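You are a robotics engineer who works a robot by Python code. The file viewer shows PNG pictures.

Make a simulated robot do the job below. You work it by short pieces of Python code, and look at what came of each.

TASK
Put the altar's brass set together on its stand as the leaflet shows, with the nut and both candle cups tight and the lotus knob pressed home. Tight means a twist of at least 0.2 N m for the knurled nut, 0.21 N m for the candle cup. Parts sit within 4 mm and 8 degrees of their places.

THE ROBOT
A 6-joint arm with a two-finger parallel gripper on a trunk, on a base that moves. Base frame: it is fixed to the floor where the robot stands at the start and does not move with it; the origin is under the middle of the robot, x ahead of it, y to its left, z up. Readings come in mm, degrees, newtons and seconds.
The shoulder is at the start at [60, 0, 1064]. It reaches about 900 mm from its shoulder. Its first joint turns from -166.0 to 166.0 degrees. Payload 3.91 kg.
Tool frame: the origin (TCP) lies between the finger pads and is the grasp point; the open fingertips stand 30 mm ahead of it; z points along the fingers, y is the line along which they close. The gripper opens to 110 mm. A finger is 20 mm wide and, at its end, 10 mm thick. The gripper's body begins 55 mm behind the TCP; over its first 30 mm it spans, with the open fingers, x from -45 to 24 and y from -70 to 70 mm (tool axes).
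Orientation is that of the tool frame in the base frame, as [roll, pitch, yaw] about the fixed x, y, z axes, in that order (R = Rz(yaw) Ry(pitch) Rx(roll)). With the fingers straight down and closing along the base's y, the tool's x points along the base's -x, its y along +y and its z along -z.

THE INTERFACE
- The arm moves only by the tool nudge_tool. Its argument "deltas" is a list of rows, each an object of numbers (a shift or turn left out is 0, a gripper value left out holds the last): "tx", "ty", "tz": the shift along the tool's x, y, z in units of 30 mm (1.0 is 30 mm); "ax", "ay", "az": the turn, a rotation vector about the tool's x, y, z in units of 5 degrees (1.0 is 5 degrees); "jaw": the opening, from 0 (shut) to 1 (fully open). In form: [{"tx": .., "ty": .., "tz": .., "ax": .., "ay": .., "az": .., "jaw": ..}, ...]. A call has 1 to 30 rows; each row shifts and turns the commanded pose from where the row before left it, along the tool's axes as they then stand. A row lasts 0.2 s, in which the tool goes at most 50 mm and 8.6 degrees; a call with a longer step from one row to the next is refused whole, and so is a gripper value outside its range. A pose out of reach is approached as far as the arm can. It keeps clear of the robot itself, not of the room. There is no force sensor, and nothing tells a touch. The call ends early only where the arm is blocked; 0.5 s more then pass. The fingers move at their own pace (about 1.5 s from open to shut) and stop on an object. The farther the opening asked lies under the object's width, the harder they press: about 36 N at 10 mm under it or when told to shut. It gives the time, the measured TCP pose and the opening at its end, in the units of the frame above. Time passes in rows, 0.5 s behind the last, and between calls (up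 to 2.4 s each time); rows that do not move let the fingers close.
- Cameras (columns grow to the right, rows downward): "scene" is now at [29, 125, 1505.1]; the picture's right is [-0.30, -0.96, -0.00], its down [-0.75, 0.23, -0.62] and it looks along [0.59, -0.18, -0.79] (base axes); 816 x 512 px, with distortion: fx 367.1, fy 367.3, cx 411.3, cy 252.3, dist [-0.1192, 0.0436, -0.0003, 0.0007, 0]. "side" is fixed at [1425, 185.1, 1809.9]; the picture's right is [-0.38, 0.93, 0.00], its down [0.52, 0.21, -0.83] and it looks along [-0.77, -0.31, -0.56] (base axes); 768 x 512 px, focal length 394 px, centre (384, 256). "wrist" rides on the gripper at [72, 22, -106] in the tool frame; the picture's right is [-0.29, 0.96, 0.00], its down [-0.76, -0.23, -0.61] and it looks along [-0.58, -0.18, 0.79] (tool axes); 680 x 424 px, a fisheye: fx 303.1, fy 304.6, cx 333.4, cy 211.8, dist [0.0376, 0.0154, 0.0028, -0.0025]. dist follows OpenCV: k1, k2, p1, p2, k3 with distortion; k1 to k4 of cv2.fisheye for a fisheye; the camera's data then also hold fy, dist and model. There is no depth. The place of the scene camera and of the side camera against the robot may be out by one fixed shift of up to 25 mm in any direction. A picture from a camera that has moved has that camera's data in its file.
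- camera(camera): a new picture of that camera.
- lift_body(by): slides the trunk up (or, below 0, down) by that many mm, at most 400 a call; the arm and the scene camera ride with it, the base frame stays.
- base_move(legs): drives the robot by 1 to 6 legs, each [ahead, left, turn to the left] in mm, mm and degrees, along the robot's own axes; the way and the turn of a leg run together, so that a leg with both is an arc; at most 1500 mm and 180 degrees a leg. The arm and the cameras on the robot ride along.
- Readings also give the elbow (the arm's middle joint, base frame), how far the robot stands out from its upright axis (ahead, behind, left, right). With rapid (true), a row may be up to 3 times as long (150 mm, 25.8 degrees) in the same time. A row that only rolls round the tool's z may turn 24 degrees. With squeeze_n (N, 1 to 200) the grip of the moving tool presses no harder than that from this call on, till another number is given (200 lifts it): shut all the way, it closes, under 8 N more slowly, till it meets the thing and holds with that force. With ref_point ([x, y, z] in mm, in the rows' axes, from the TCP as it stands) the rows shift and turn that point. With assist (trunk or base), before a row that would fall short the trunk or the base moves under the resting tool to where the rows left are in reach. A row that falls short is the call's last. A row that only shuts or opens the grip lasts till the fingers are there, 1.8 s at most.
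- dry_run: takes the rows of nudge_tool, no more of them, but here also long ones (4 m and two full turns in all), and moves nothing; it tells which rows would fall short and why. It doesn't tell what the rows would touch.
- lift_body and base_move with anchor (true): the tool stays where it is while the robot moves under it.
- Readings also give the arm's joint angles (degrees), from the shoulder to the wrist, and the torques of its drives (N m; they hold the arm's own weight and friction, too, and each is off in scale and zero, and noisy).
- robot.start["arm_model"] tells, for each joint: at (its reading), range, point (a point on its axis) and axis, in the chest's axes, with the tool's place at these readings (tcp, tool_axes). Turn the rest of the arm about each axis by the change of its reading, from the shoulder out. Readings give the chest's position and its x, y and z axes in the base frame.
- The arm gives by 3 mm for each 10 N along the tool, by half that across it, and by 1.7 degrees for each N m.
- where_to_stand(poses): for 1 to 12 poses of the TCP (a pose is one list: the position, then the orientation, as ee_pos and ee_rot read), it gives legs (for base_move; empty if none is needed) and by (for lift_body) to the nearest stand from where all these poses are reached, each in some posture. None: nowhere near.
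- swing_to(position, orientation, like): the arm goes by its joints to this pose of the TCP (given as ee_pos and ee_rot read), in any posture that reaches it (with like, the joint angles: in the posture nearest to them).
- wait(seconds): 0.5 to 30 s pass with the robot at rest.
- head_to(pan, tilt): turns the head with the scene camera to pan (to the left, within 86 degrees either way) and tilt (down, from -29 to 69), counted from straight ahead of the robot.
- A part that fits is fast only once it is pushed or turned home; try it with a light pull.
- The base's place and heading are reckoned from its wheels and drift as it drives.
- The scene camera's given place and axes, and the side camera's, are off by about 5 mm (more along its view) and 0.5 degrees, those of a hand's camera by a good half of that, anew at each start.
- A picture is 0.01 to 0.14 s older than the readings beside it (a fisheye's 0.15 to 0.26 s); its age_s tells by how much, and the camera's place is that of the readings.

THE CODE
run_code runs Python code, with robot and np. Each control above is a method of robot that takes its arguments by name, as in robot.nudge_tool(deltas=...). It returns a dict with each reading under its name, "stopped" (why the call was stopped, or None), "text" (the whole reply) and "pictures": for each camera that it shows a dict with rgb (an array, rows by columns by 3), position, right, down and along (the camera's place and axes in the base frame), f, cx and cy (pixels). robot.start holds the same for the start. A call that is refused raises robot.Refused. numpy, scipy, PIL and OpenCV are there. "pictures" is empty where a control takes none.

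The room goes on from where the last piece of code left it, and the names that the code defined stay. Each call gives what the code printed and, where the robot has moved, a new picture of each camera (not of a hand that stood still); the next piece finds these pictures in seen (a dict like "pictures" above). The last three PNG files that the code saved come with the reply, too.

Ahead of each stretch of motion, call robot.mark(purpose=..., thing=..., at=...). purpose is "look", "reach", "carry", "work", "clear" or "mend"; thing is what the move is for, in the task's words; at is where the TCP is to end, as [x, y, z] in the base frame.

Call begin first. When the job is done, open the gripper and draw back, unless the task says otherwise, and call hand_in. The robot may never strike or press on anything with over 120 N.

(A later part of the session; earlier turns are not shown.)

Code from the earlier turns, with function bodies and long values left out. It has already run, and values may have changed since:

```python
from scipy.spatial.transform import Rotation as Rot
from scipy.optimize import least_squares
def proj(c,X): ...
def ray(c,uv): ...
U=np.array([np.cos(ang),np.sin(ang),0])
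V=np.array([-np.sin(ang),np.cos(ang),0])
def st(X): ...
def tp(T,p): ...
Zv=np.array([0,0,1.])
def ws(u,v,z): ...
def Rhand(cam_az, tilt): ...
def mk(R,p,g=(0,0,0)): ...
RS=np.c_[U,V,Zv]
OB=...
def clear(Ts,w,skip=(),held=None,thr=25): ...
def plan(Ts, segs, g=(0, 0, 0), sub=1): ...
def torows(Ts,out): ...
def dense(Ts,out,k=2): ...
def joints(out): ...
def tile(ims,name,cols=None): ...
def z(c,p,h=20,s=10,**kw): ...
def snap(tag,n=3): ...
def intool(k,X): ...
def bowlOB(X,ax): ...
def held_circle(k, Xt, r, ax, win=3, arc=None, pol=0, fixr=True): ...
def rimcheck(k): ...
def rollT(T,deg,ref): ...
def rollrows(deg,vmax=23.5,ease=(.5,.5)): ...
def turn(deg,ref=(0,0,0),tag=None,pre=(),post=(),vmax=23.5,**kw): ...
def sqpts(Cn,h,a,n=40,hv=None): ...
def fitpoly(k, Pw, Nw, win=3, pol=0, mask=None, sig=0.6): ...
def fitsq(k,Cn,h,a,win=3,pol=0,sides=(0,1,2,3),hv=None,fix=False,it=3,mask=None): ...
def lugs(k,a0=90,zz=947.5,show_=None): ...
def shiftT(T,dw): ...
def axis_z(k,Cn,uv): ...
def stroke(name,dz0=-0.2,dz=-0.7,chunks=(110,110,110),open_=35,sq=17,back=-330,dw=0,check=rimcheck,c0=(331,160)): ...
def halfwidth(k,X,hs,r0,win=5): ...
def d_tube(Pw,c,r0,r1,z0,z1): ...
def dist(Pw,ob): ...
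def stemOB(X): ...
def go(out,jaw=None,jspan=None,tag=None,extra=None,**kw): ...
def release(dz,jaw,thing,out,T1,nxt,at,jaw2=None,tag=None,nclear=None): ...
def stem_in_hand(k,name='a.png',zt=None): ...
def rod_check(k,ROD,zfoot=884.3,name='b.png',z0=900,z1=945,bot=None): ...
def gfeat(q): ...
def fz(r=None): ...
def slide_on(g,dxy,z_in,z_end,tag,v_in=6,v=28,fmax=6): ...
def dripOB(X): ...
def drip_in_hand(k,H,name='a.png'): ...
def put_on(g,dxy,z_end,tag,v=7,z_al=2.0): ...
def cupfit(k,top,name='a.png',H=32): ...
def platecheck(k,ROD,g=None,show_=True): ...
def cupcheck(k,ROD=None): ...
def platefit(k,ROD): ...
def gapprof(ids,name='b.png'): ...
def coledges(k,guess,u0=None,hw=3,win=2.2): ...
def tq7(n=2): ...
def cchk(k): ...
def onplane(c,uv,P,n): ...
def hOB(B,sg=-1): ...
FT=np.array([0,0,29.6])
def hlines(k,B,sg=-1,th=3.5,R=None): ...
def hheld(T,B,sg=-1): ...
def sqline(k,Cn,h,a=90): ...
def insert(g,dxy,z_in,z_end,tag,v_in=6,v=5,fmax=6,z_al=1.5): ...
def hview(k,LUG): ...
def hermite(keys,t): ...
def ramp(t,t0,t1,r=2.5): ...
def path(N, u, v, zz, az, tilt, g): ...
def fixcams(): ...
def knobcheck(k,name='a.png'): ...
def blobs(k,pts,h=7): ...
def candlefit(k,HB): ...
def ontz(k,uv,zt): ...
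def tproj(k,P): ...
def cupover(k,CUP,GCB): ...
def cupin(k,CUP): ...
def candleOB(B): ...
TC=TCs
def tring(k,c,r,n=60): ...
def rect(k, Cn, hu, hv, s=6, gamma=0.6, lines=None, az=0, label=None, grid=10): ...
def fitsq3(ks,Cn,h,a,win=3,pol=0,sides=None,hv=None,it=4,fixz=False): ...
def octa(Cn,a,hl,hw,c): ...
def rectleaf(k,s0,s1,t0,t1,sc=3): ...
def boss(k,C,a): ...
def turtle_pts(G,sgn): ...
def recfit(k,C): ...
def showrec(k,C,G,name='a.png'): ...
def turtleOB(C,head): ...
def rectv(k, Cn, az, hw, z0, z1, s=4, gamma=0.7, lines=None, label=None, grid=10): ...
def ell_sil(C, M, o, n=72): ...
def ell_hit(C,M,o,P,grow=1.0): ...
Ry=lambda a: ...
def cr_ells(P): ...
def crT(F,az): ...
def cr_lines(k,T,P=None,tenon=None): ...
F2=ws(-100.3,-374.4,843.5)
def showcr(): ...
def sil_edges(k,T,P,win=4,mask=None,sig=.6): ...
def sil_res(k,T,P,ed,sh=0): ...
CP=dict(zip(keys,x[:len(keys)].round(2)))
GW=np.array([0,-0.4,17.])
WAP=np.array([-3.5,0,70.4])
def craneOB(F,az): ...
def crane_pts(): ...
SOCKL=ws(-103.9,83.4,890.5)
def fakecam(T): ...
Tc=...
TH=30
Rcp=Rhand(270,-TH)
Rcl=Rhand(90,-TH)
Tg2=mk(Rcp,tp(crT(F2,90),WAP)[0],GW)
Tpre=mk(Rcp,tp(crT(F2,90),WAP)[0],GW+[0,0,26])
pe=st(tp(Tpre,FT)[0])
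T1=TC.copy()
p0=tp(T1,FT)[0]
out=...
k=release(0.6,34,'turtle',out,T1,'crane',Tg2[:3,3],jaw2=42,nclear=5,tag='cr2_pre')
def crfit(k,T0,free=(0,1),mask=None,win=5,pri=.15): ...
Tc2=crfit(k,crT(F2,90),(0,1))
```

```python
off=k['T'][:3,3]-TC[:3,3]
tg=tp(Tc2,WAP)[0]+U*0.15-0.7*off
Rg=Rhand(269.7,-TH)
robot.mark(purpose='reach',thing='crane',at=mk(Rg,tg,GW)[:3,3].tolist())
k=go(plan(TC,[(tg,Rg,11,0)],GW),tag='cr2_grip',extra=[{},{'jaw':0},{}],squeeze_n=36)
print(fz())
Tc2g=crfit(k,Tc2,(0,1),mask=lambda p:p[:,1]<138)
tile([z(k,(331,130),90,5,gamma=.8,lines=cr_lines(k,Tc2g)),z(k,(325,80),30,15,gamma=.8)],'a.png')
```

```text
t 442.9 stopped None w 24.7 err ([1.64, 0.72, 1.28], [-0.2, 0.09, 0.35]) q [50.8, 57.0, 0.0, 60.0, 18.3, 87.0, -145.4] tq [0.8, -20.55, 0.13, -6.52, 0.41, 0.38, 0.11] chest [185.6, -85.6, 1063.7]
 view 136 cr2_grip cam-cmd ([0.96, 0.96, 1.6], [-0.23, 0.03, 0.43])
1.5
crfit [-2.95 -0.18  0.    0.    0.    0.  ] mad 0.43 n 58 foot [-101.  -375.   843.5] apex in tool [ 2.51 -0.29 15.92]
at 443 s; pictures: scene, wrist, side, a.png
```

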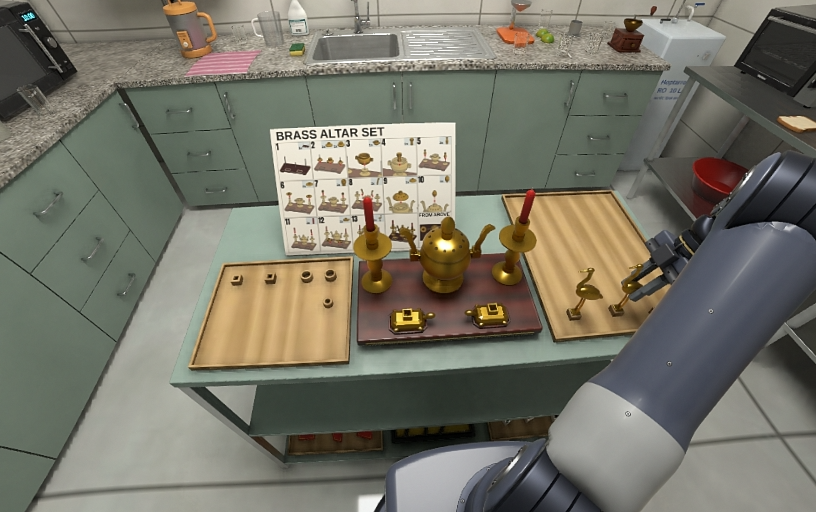

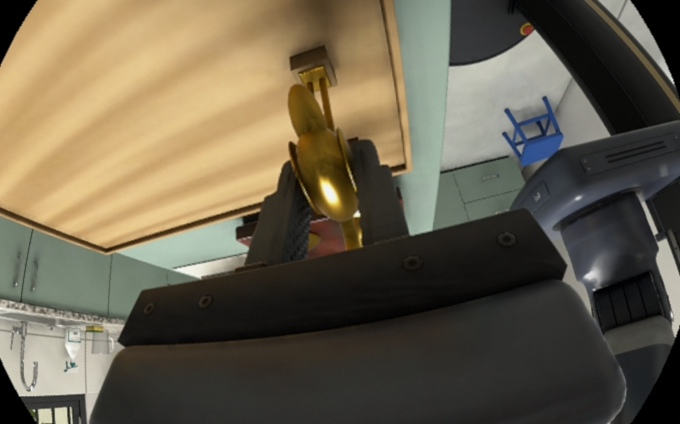

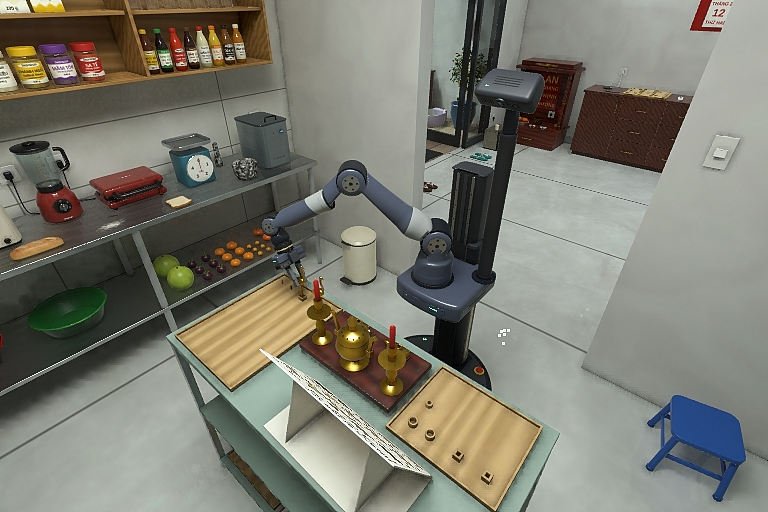

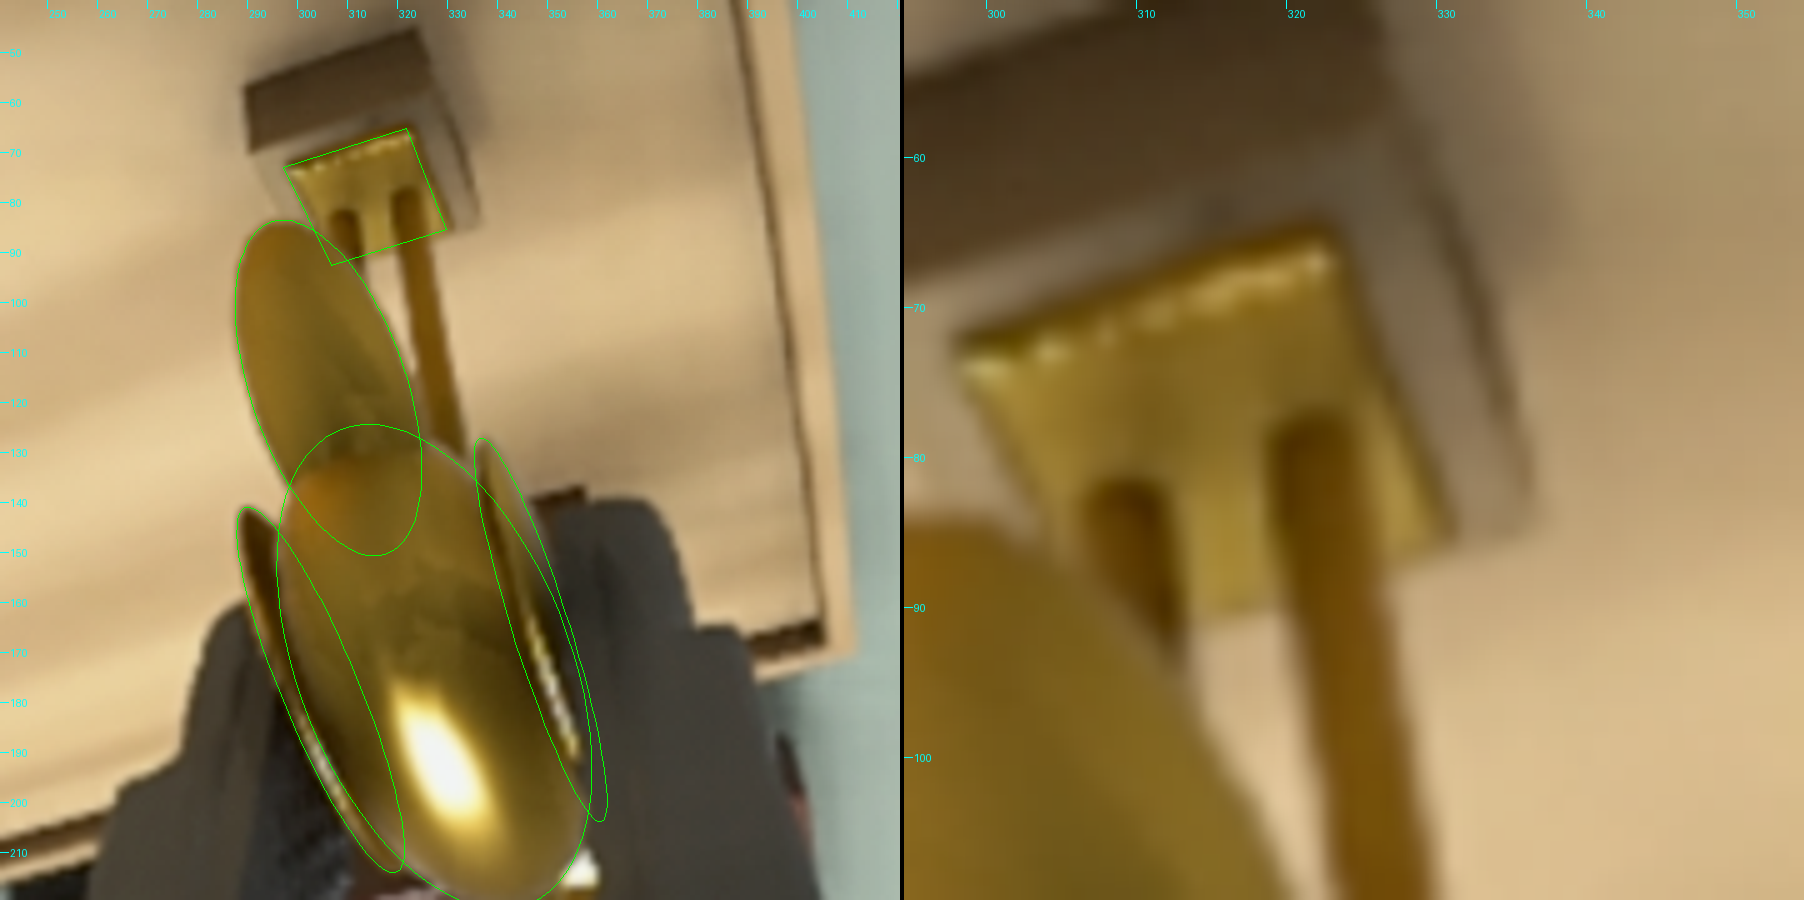

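```python
print(OB['table'], [ (j['range']) for j in robot.start['arm_model']['joints']] if 'joints' in robot.start['arm_model'] else robot.start['arm_model'])
HC=np.linalg.inv(k['T'])@Tc2g; GF=HC[:3,3].copy(); print(GF, np.degrees(Rot.from_matrix((Rcp.T@crT(F2,90)[:3,:3]).T@HC[:3,:3]).as_rotvec()))
if 'crane2' in OB: OB.pop('crane2')
s0=st(tp(TC,GF)[0]); print(s0)
N=30; t=np.arange(1,N+1)
zz=s0[2]+ramp(t,0,8,2.5)*(928-s0[2])+ramp(t,26,30,2)*(919-928)
uu=s0[0]+ramp(t,2.6,8.5,2.5)*(-156-s0[0])+ramp(t,11,21,3)*(-103.9+156)
vv=s0[1]+ramp(t,4,29,4)*(83.4-s0[1])
az=269.7+ramp(t,3,28,2.5)*(89.7-269.7)
out=path(N,uu,vv,zz,az,-TH,GF)
print(np.c_[uu,vv,zz,az].round(0)[:14])
print(joints(out)); print(clear(dense(TC,out,3),25,held=tp(HC,crane_pts()),thr=45))
```

```text
[('box', array([ 754.63, -227.33,  727.  ]), array([[ 0.95,  0.31,  0.  ],
       [-0.31,  0.95,  0.  ],
       [ 0.  ,  0.  ,  1.  ]]), array([260., 580., 100.]))] {'at': [58.02, 19.53, 0.0, 87.18, -0.03, 73.28, -57.99], 'range': [[-164.0, 164.0], [-84.0, 118.0], [0.0, 0.0], [2.0, 152.0], [-164.0, 164.0], [-115.0, 115.0], [-172.0, 172.0]], 'point': [[59.9, 0.2, -165.5], [59.8, 0.3, 0.2], [79.2, -30.7, 103.1], [109.3, -78.9, 353.3], [159.2, -158.9, 293.7], [275.1, -344.6, 228.0], [275.1, -344.6, 158.0]], 'axis': [[0.0002, -0.0003, -1.0], [0.8483, 0.5296, 0.0], [0.0, 0.0, 0.0], [0.8483, 0.5296, 0.0], [0.5072, -0.8125, -0.2872], [0.8482, 0.5297, -0.0006], [-0.0002, -0.0008, -1.0]], 'slides': [False, False, False, False, False, False, False], 'tcp': [275.1, -344.8, 23.0], 'tool_axes': [[-1.0, 0.0005, 0.0002], [0.0005, 1.0, -0.0008], [-0.0002, -0.0008, -1.0]]}
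[34.45 -0.37 78.76] [-0.06 -0.22 -0.09]
[-101.75 -374.61  842.48]
max step 24.4 mm 8.0 deg
[[-102. -375.  846.  270.]
 [-102. -375.  855.  270.]
 [-102. -375.  870.  270.]
 [-108. -375.  885.  268.]
 [-120. -372.  901.  263.]
 [-136. -364.  916.  256.]
 [-149. -350.  925.  248.]
 [-155. -331.  928.  240.]
 [-156. -309.  928.  232.]
 [-156. -287.  928.  224.]
 [-156. -266.  928.  216.]
 [-155. -244.  928.  208.]
 [-151. -222.  928.  200.]
 [-145. -200.  928.  192.]]
('qmin', array([ -32.73,    5.57,    0.  ,   59.29,  -39.99,   20.38, -145.36]), 'qmax', array([ 56.98,  56.96,   0.  , 124.18,  39.77,  90.59, 133.67]), 'end', array([-32.73,  31.97,   0.  ,  90.64, -25.46,  76.4 , 133.67]), 'step', array([ 8.95,  4.96,  0.  ,  7.17, 23.34,  7.45, 36.52]))
{('fing', 'crane1'): (25.2, 36), ('held', 'table'): (0.5, 0), ('held', 'crane1'): (30.8, 33), ('held', 'tR'): (21.5, 58), ('fing', 'lidC'): (38.9, 68), ('held', 'bowlC'): (40.9, 69), ('held', 'tL'): (12.5, 89), ('fing', 'bowlC'): (45.0, 69), ('body', 'candleL'): (28.1, 84), ('body', 'cupL'): (30.6, 89)}
at 443 s; pictures: none, as the robot has not moved
```

```python
tl=-TH+19*(ramp(t,6,15,3)-ramp(t,18,27,3))
uu=s0[0]+ramp(t,2.6,8.5,2.5)*(-156-s0[0])+ramp(t,13,26,3)*(-103.9+156)
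az=269.7+ramp(t,2.8,28.5,2.5)*(89.7-269.7)
out=path(N,uu,vv,zz,az,tl,GF)
print(joints(out)); print(clear(dense(TC,out,3),25,held=tp(HC,crane_pts()),thr=45))
rows=torows(TC,out); r=robot.dry_run(deltas=rows); print(r['text'])
```

```text
max step 26.0 mm 8.4 deg
('qmin', array([ -32.73,   12.97,    0.  ,   59.31,  -30.48,   45.22, -145.36]), 'qmax', array([ 56.54,  56.96,   0.  , 111.4 ,  26.46,  90.33, 133.67]), 'end', array([-32.73,  31.97,   0.  ,  90.64, -25.46,  76.4 , 133.67]), 'step', array([ 6.82,  5.2 ,  0.  ,  7.49,  6.52,  7.07, 18.5 ]))
{('fing', 'crane1'): (12.8, 35), ('held', 'table'): (0.5, 0), ('held', 'crane1'): (17.6, 35), ('held', 'tR'): (23.4, 57), ('fing', 'lidC'): (39.7, 70), ('held', 'tL'): (12.5, 89), ('body', 'candleL'): (28.1, 86), ('body', 'cupL'): (30.6, 89)}
every row is in reach
at 443 s; pictures: scene, wrist, side
```

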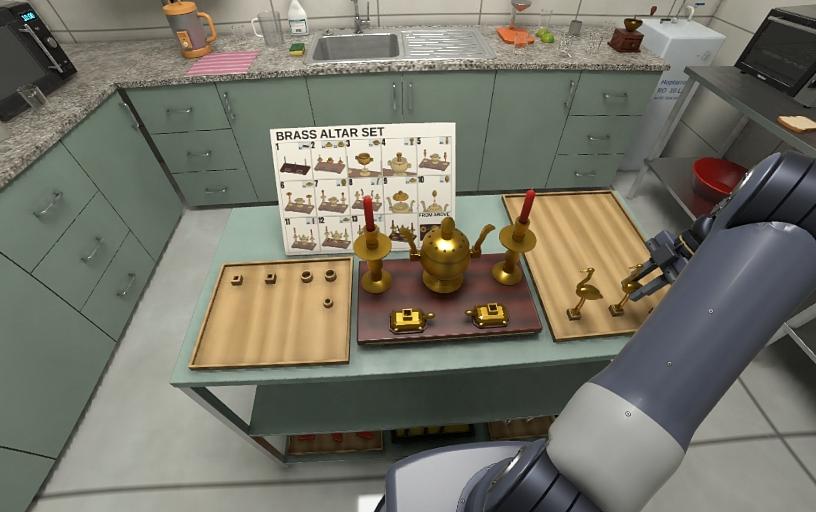

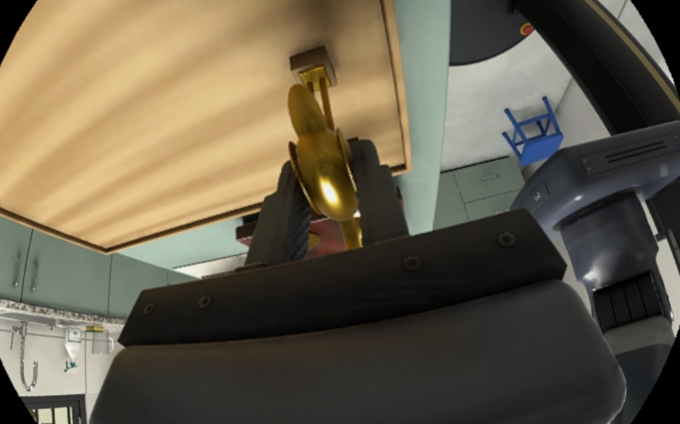

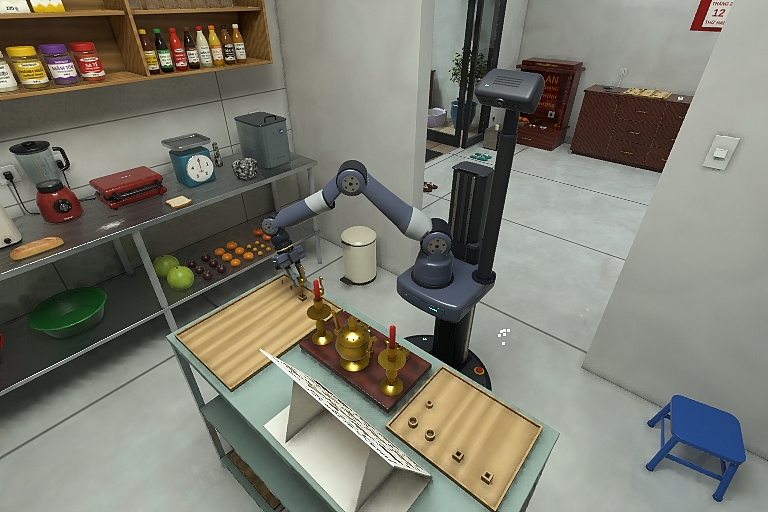

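```python
tl=-TH+19*(ramp(t,8.5,16,3)-ramp(t,18,27,3))
uu=s0[0]+ramp(t,2.8,8.8,2.5)*(-165-s0[0])+ramp(t,13,26,3)*(-103.9+165)
out=path(N,uu,vv,zz,az,tl,GF)
print(joints(out)[-1]); cl=clear(dense(TC,out,3),25,held=tp(HC,crane_pts()),thr=45); print(cl)
assert cl[('fing','crane1')][0]>22 and cl[('held','crane1')][0]>22
robot.mark(purpose='carry',thing='crane',at=mk(Rcl,SOCKL+Zv*2.5,GF)[:3,3].tolist())
go(out,extra=[]); print(fz())
k=snap('cr2_over')
Tc=k['T']@HC; print(st(Tc[:3,3]))
tile([z(k,(331,130),100,4,gamma=.8,lines=cr_lines(k,Tc)+[(proj(k,sqpts(SOCKL,6.3,0)),1)]),z(k,(318,68),36,12,gamma=.7)],'a.png')
```

```text
max step 26.1 mm 8.8 deg
[ 6.85  5.17  0.    7.39  6.73  6.74 18.53]
{('fing', 'crane1'): (26.7, 36), ('held', 'table'): (0.5, 0), ('held', 'crane1'): (30.6, 37), ('held', 'tR'): (25.9, 57), ('fing', 'lidC'): (40.4, 70), ('held', 'tL'): (12.5, 89), ('body', 'candleL'): (28.1, 86), ('body', 'cupL'): (30.6, 89)}
Traceback (most recent call last):
  File "code221", line 7, in <module>
    go(out,extra=[]); print(fz())
    ~~^^^^^^^^^^^^^^
  File "code76", line 17, in go
    return run(rows,out[-1],tag,**kw)
  File "code25", line 8, in run
    r=robot.nudge_tool(deltas=rows,**kw)
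Refused: row 12 steps farther than a row can; nothing moved
at 443 s; pictures: scene, wrist, side
```

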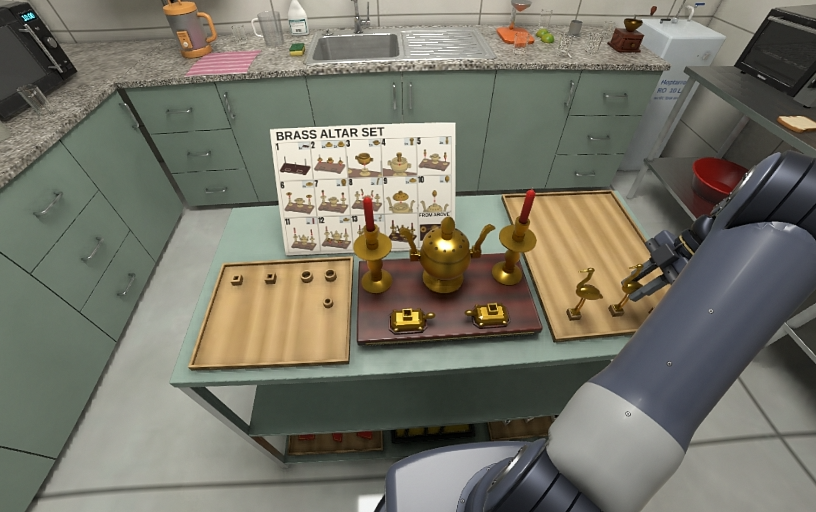

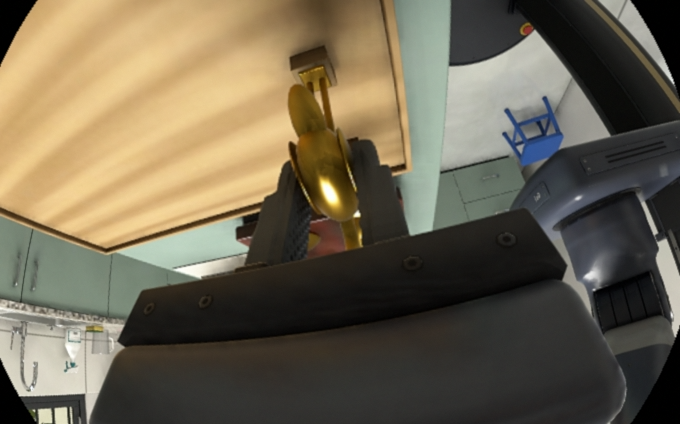

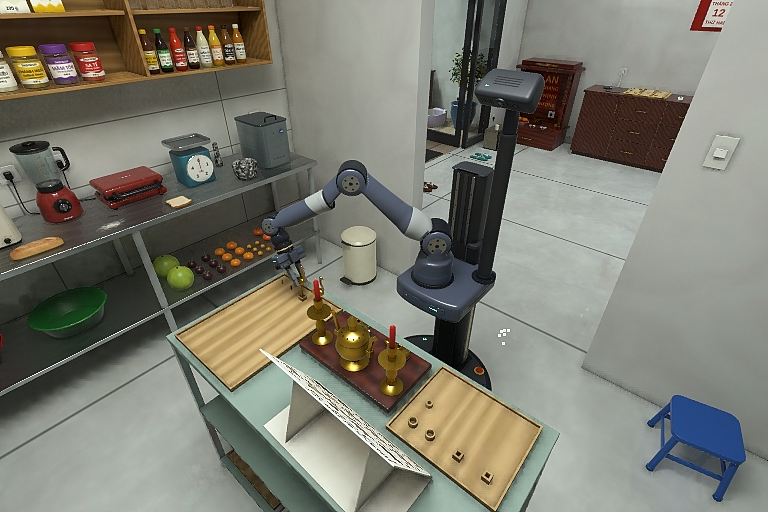

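```python
tl=-TH+18*(ramp(t,8.2,16.8,2.5)-ramp(t,18,27,2.5))
az=269.7+ramp(t,2.8,29,2.5)*(89.7-269.7)
out=path(N,uu,vv,zz,az,tl,GF)
print(joints(out)[-1]); cl=clear(dense(TC,out,3),25,held=tp(HC,crane_pts()),thr=45); print(cl)
assert cl[('fing','crane1')][0]>22 and cl[('held','crane1')][0]>22
robot.mark(purpose='carry',thing='crane',at=mk(Rcl,SOCKL+Zv*2.5,GF)[:3,3].tolist())
go(out,extra=[]); print(fz())
k=snap('cr2_over')
Tc=k['T']@HC; print(st(Tc[:3,3]))
tile([z(k,(331,130),100,4,gamma=.8,lines=cr_lines(k,Tc)+[(proj(k,sqpts(SOCKL,6.3,0)),1)]),z(k,(318,68),36,12,gamma=.7)],'a.png')
```

```text
max step 25.7 mm 8.1 deg
[ 6.68  5.13  0.    7.33  6.57  6.57 18.28]
{('fing', 'crane1'): (27.9, 36), ('held', 'table'): (0.5, 0), ('held', 'crane1'): (32.8, 36), ('held', 'tR'): (25.8, 57), ('fing', 'lidC'): (40.2, 70), ('held', 'tL'): (12.5, 89), ('body', 'candleL'): (28.1, 86), ('body', 'cupL'): (30.6, 89)}
t 449.7 stopped None w 24.7 err ([-1.71, 1.36, -0.03], [-0.3, 0.0, 0.5]) q [-33.1, 31.7, 0.0, 91.1, -25.6, 76.3, 133.6] tq [0.87, -15.27, 0.03, -5.88, -0.34, 0.42, 0.05] chest [186.1, -84.4, 1063.1]
-2.6
 view 137 cr2_over cam-cmd ([-1.17, 3.45, 1.52], [-0.34, 0.16, 0.4])
[-104.27   83.59  919.8 ]
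at 450 s; pictures: scene, wrist, side, a.png
```

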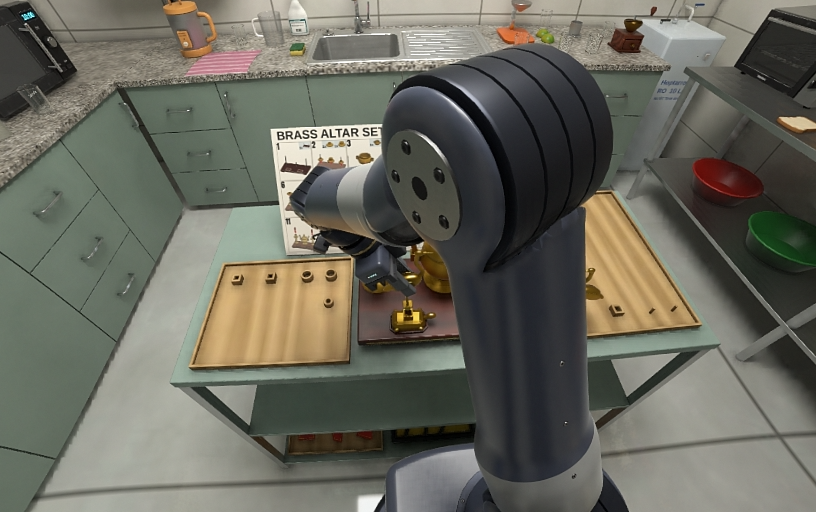

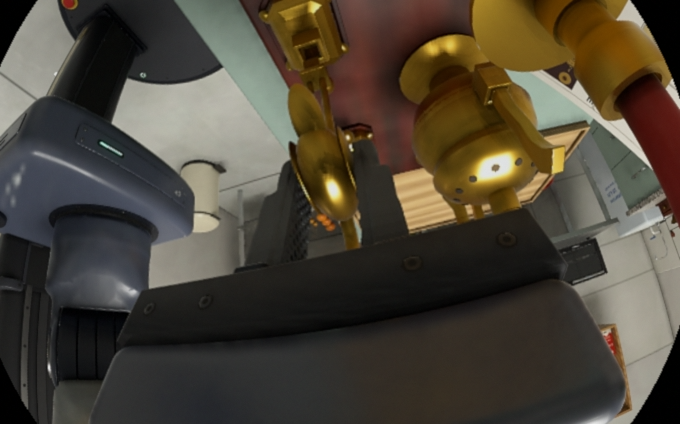

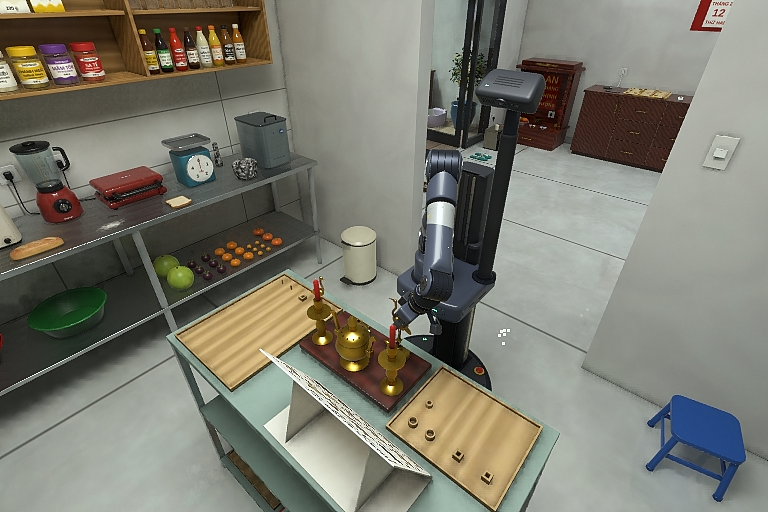

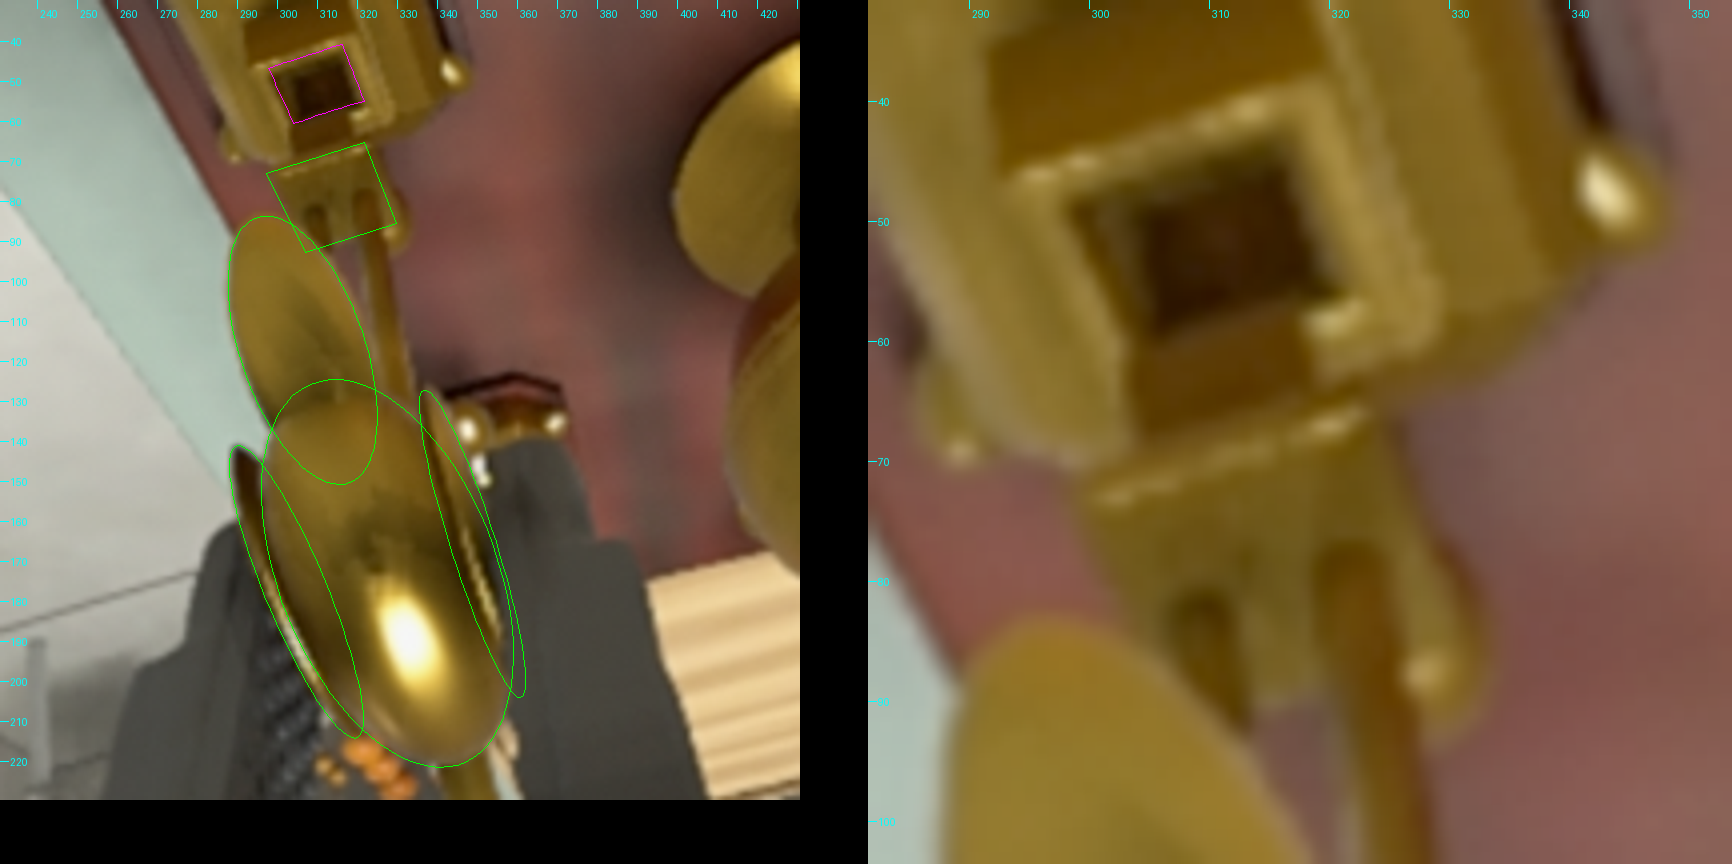

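```python
def oncr(k,Tc,uv,xc):
    Ti=np.linalg.inv(Tc); o=tp(Ti,k['position'])[0]; d=ray(k,uv)@Tc[:3,:3]; return o+d*((xc-o[0])/d[:,0])[:,None]
print(oncr(k,Tc,np.array([[302.6,61],[317.9,56.2],[303.3,67.8],[319,63]]),-5).round(2))
fi,fo=boss(k,SOCKL,0)
def tenon_lines(k,Tc,h=5,L=14.5):
    c=np.array([[-h,h],[-h,-h],[h,-h],[h,h],[-h,h]]); return [proj(k,tp(Tc,np.c_[c,np.full(5,-L)]))]+[proj(k,tp(Tc,np.array([[*q,-L],[*q,-2]]))) for q in c[:2]]
tile([z(k,(313,62),30,14,gamma=.7,lines=[(l,2) for l in tenon_lines(k,Tc)]+[fi['line'],(fo['line'],1),cr_lines(k,Tc)[-1]]),rect(k,SOCKL,20,20,21,lines=[sqpts(fi['C'],fi['r'],fi['a']),(sqpts(fo['C'],fo['r'],fo['a']),1)])],'a.png')
print('tenon tip',st(tp(Tc,[0,0,-14.5])[0]).round(2),'axis',np.degrees(RS.T@Tc[:3,2]).round(2),'head az',np.degrees(np.arctan2(Tc[:3,0]@V,Tc[:3,0]@U)))
```

```text
[[ -5.    -4.26 -14.49]
 [ -5.     5.71 -14.34]
 [ -5.    -4.41  -7.7 ]
 [ -5.     5.58  -7.47]]
inner [-104.76   82.72  890.5 ] 5.92 -0.3 0.08 outer [-103.74   82.65  890.5 ] 8.7 0.3 0.04 tool [ 48.48  -0.82 104.49] [ 48.42   0.19 104.53]
tenon tip [-104.31   83.46  905.3 ] axis [ 0.14  0.54 57.29] head az -89.94080141310437
at 450 s; pictures: a.png
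```

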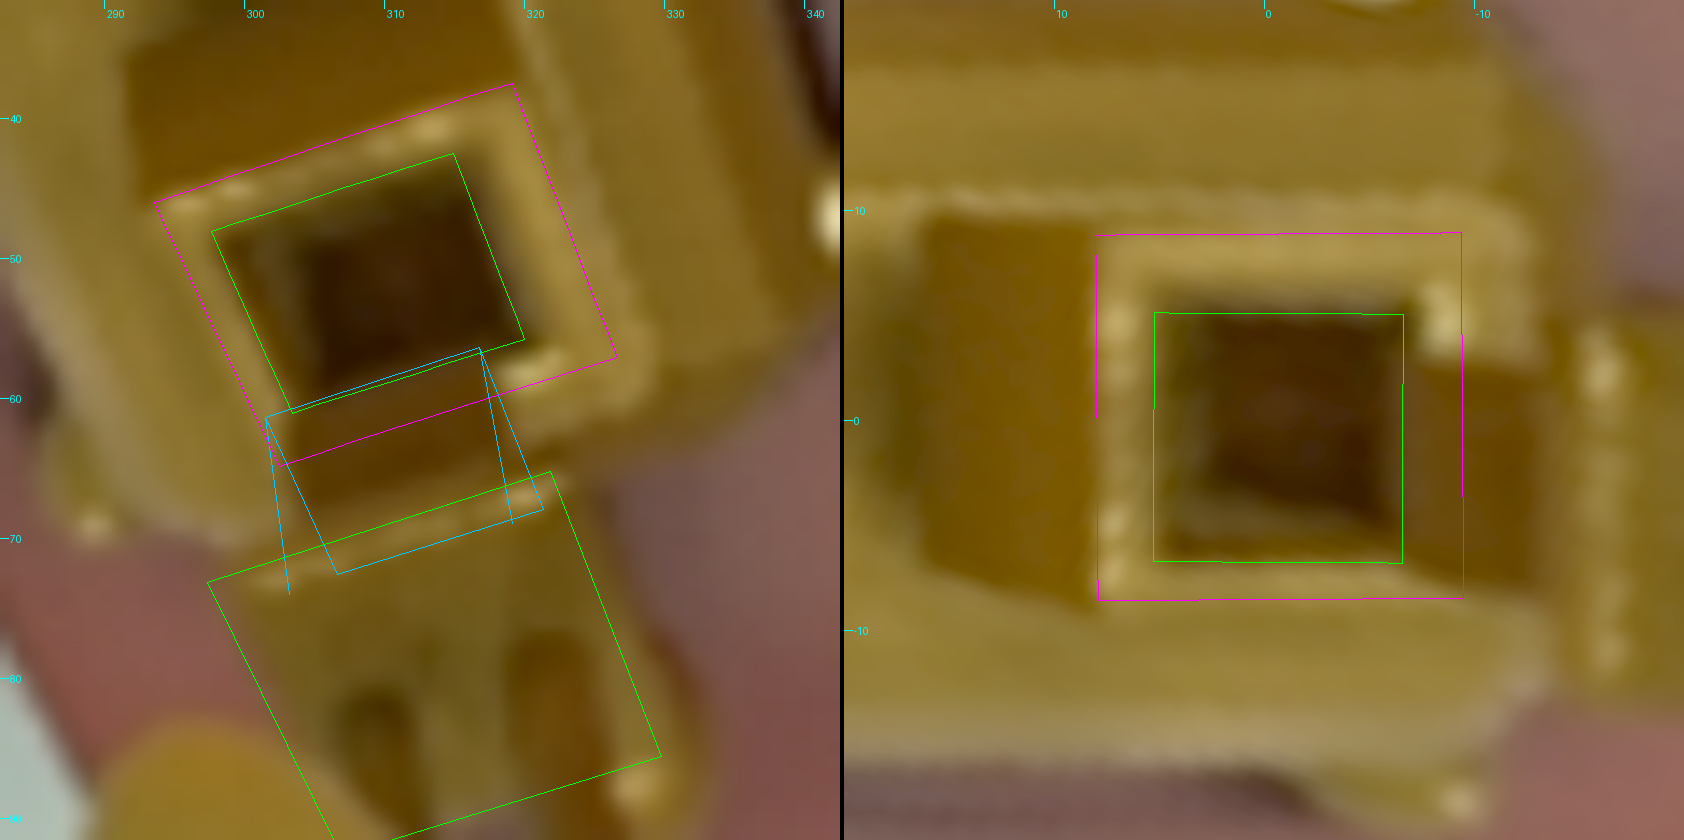

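```python
GTN=tp(HC,[0,0.7,-14.4])[0]
p=tp(TC,GTN)[0]; pa=tp(k['T'],GTN)[0]; print(st(p),st(pa))
tg=p+U*-0.2+V*-1.0+Zv*(893.0-pa[2])
k=go(plan(TC,[(tg,Rhand(89.7,-TH),6,0)],GTN),tag='cr2_near'); print(fz())
def crcheck(k,SOCK,HC,name='a.png'):
    Tc=k['T']@HC; Tt=Tc.copy(); Tt[:3,3]=tp(Tc,[0,TY,0])[0]
    print('tenon tip',st(tp(Tt,[0,0,-14.4])[0]).round(2))
    tile([z(k,(313,68),30,14,gamma=.7,lines=[(l,2) for l in tenon_lines(k,Tt,L=14.4)]+[cr_lines(k,Tc)[-1]]),rect(k,SOCK,20,20,21,grid=5,lines=[(sqpts(tp(Tt,[0,0,-14.4])[0]*[1,1,0]+Zv*SOCK[2],5,0),2)])],name)
TY=0.7
crcheck(k,SOCKL,HC)
```

```text
[-103.22   83.34  904.6 ] [-103.61   83.46  905.39]
t 451.0 stopped None w 24.7 err ([0.13, 1.84, -0.14], [-0.3, 0.0, 0.5]) q [-33.0, 33.0, 0.0, 91.7, -25.8, 74.5, 134.5] tq [1.03, -14.93, -0.04, -6.36, -0.37, 0.51, 0.07] chest [186.2, -84.3, 1063.1]
 view 138 cr2_near cam-cmd ([-0.38, 3.28, -1.6], [-0.35, 0.08, 0.47])
-1.1
tenon tip [-103.15   82.53  892.27]
at 451 s; pictures: scene, wrist, side, a.png
```

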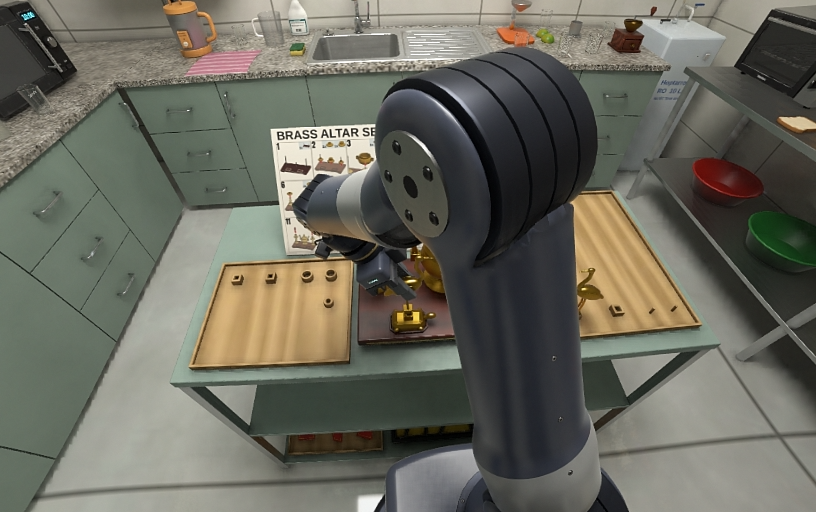

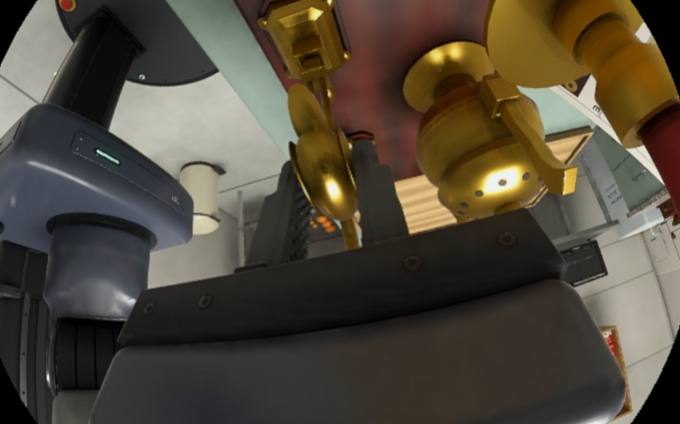

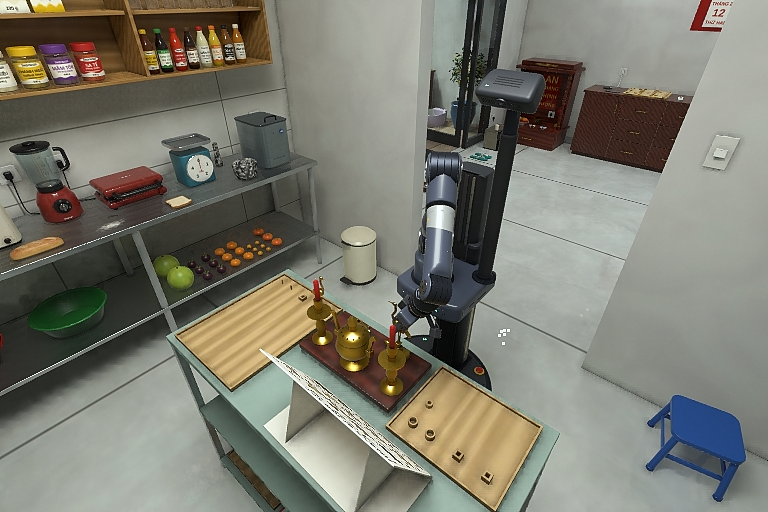

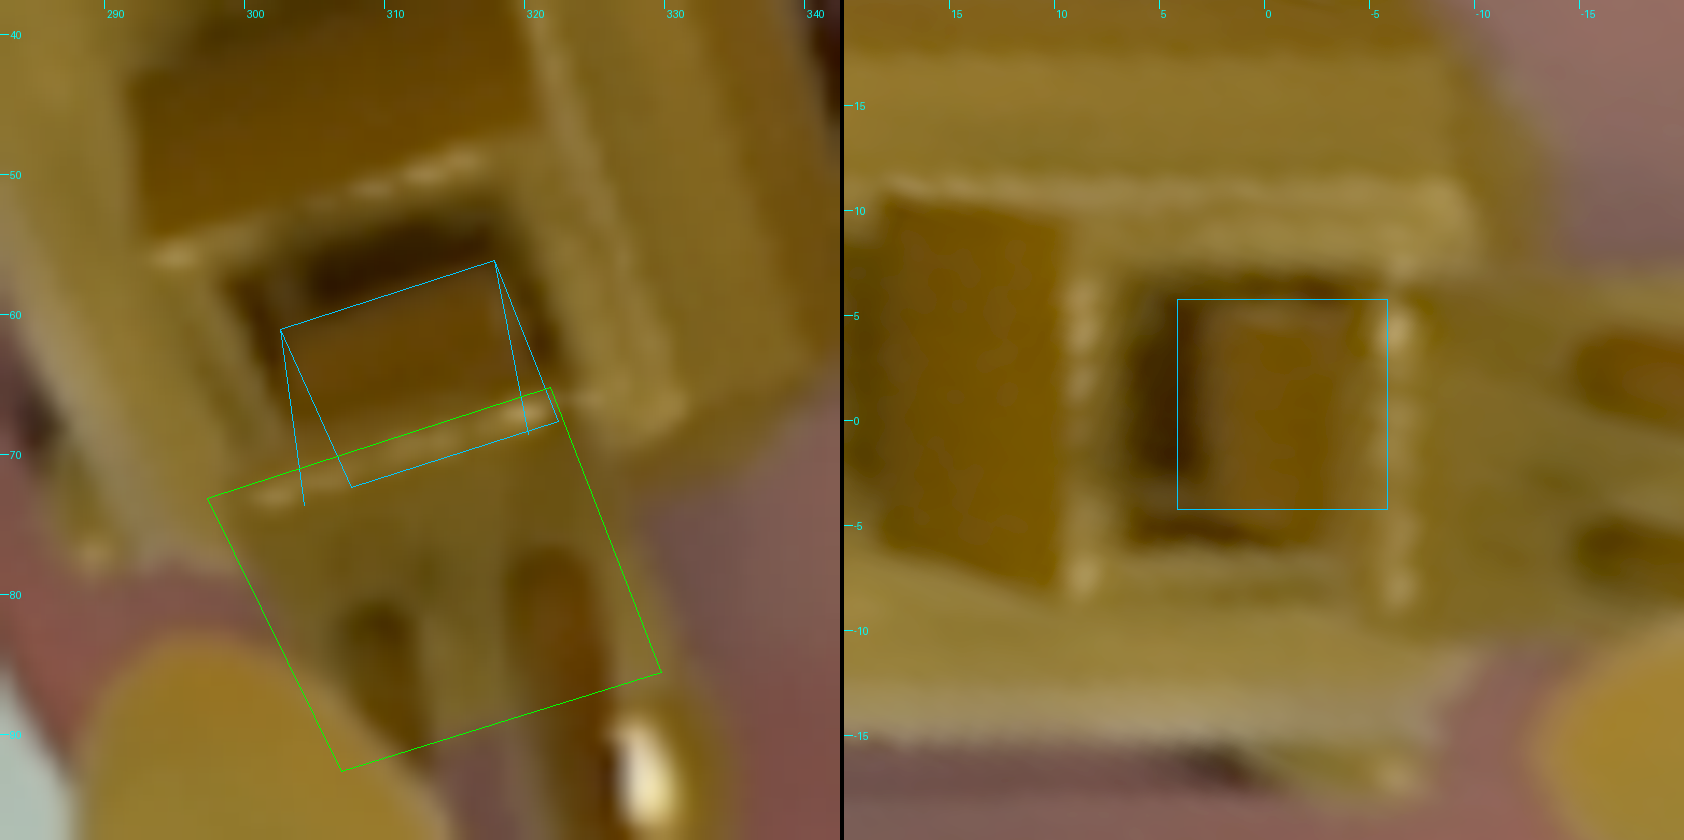

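```python
k=snap('cr2_near2'); crcheck(k,SOCKL,HC)
```

```text
 view 139 cr2_near2 cam-cmd ([-0.38, 3.28, -1.6], [-0.35, 0.08, 0.47])
tenon tip [-103.15   82.53  892.27]
at 451 s; pictures: a.png
```

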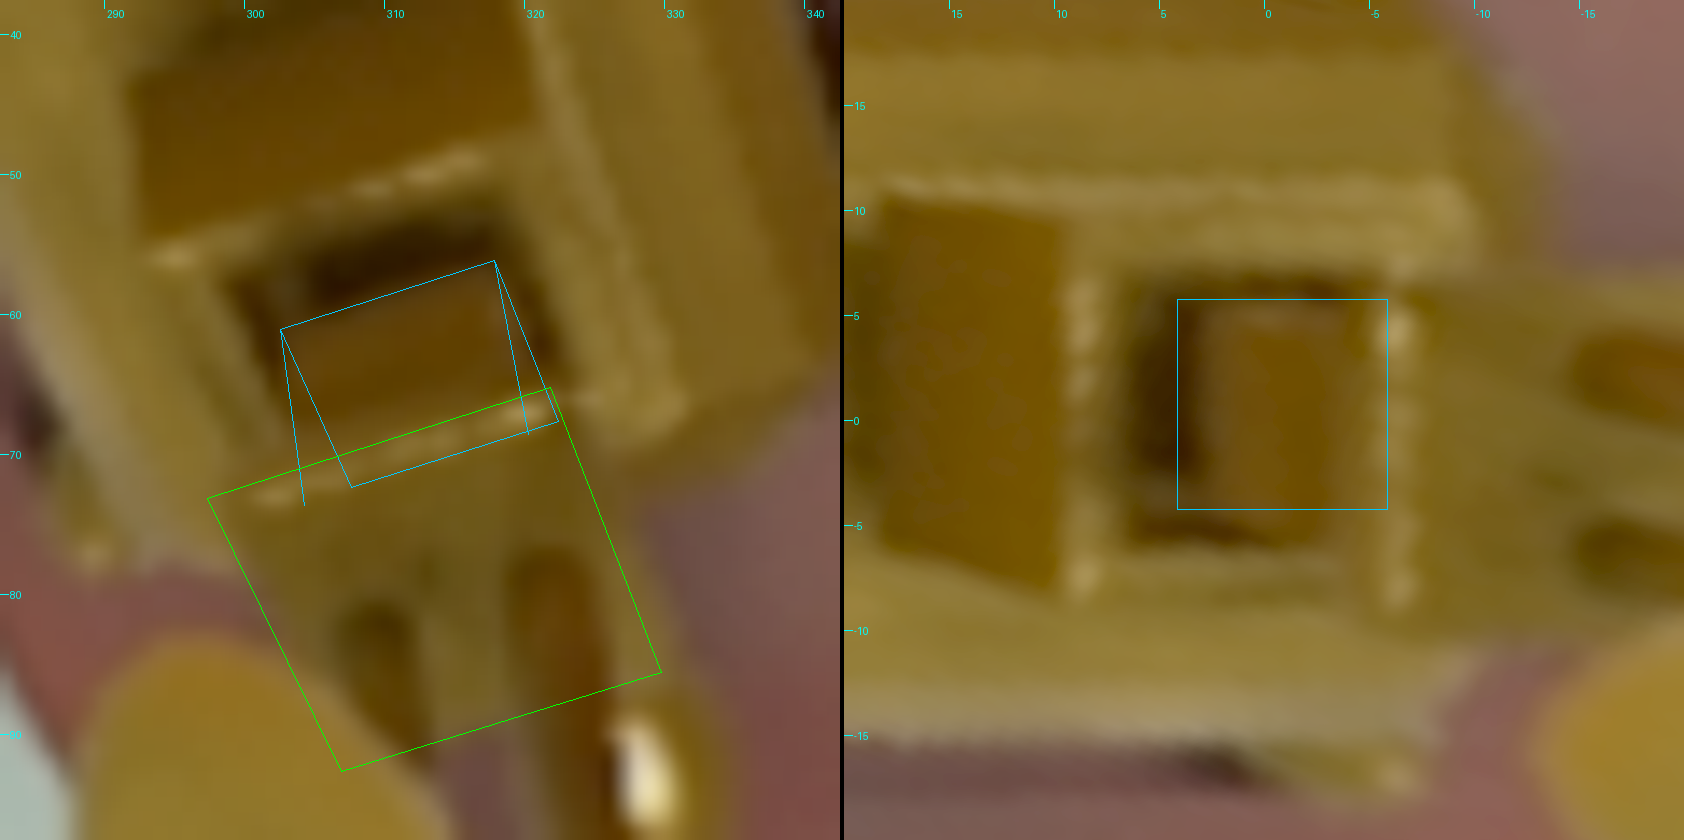

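```python
print(st(tp(TC,GTN)[0]))
k=insert(GTN,V*0.6-U*0.2,887.0,878.0,'cr2_in',v_in=4,v=5,fmax=3,z_al=0.6)
crcheck(k,SOCKL,HC)
```

```text
[-103.42   82.34  892.21]
t 452.2 stopped None w 24.7 err ([-1.4, 2.36, -1.83], [-0.2, 0.26, 0.45]) q [-33.0, 33.7, 0.0, 91.9, -25.9, 73.9, 134.7] tq [1.51, -15.68, -0.02, -5.89, -0.59, 0.33, 0.15] chest [186.1, -84.3, 1063.1]
Fz -1.1 -2.8
t 453.3 stopped None w 24.7 err ([-0.5, 0.24, 0.17], [-0.2, 0.26, 0.35]) q [-32.9, 34.5, 0.0, 92.3, -26.1, 72.7, 135.3] tq [1.44, -14.11, 0.07, -5.96, -0.3, 0.17, 0.12] chest [186.0, -84.3, 1063.2]
 view 140 cr2_in cam-cmd ([-0.93, 2.75, 0.59], [-0.32, 0.2, 0.54])
Fz 1.8
tenon tip [-103.95   82.76  878.62]
at 453 s; pictures: scene, wrist, side, a.png
```

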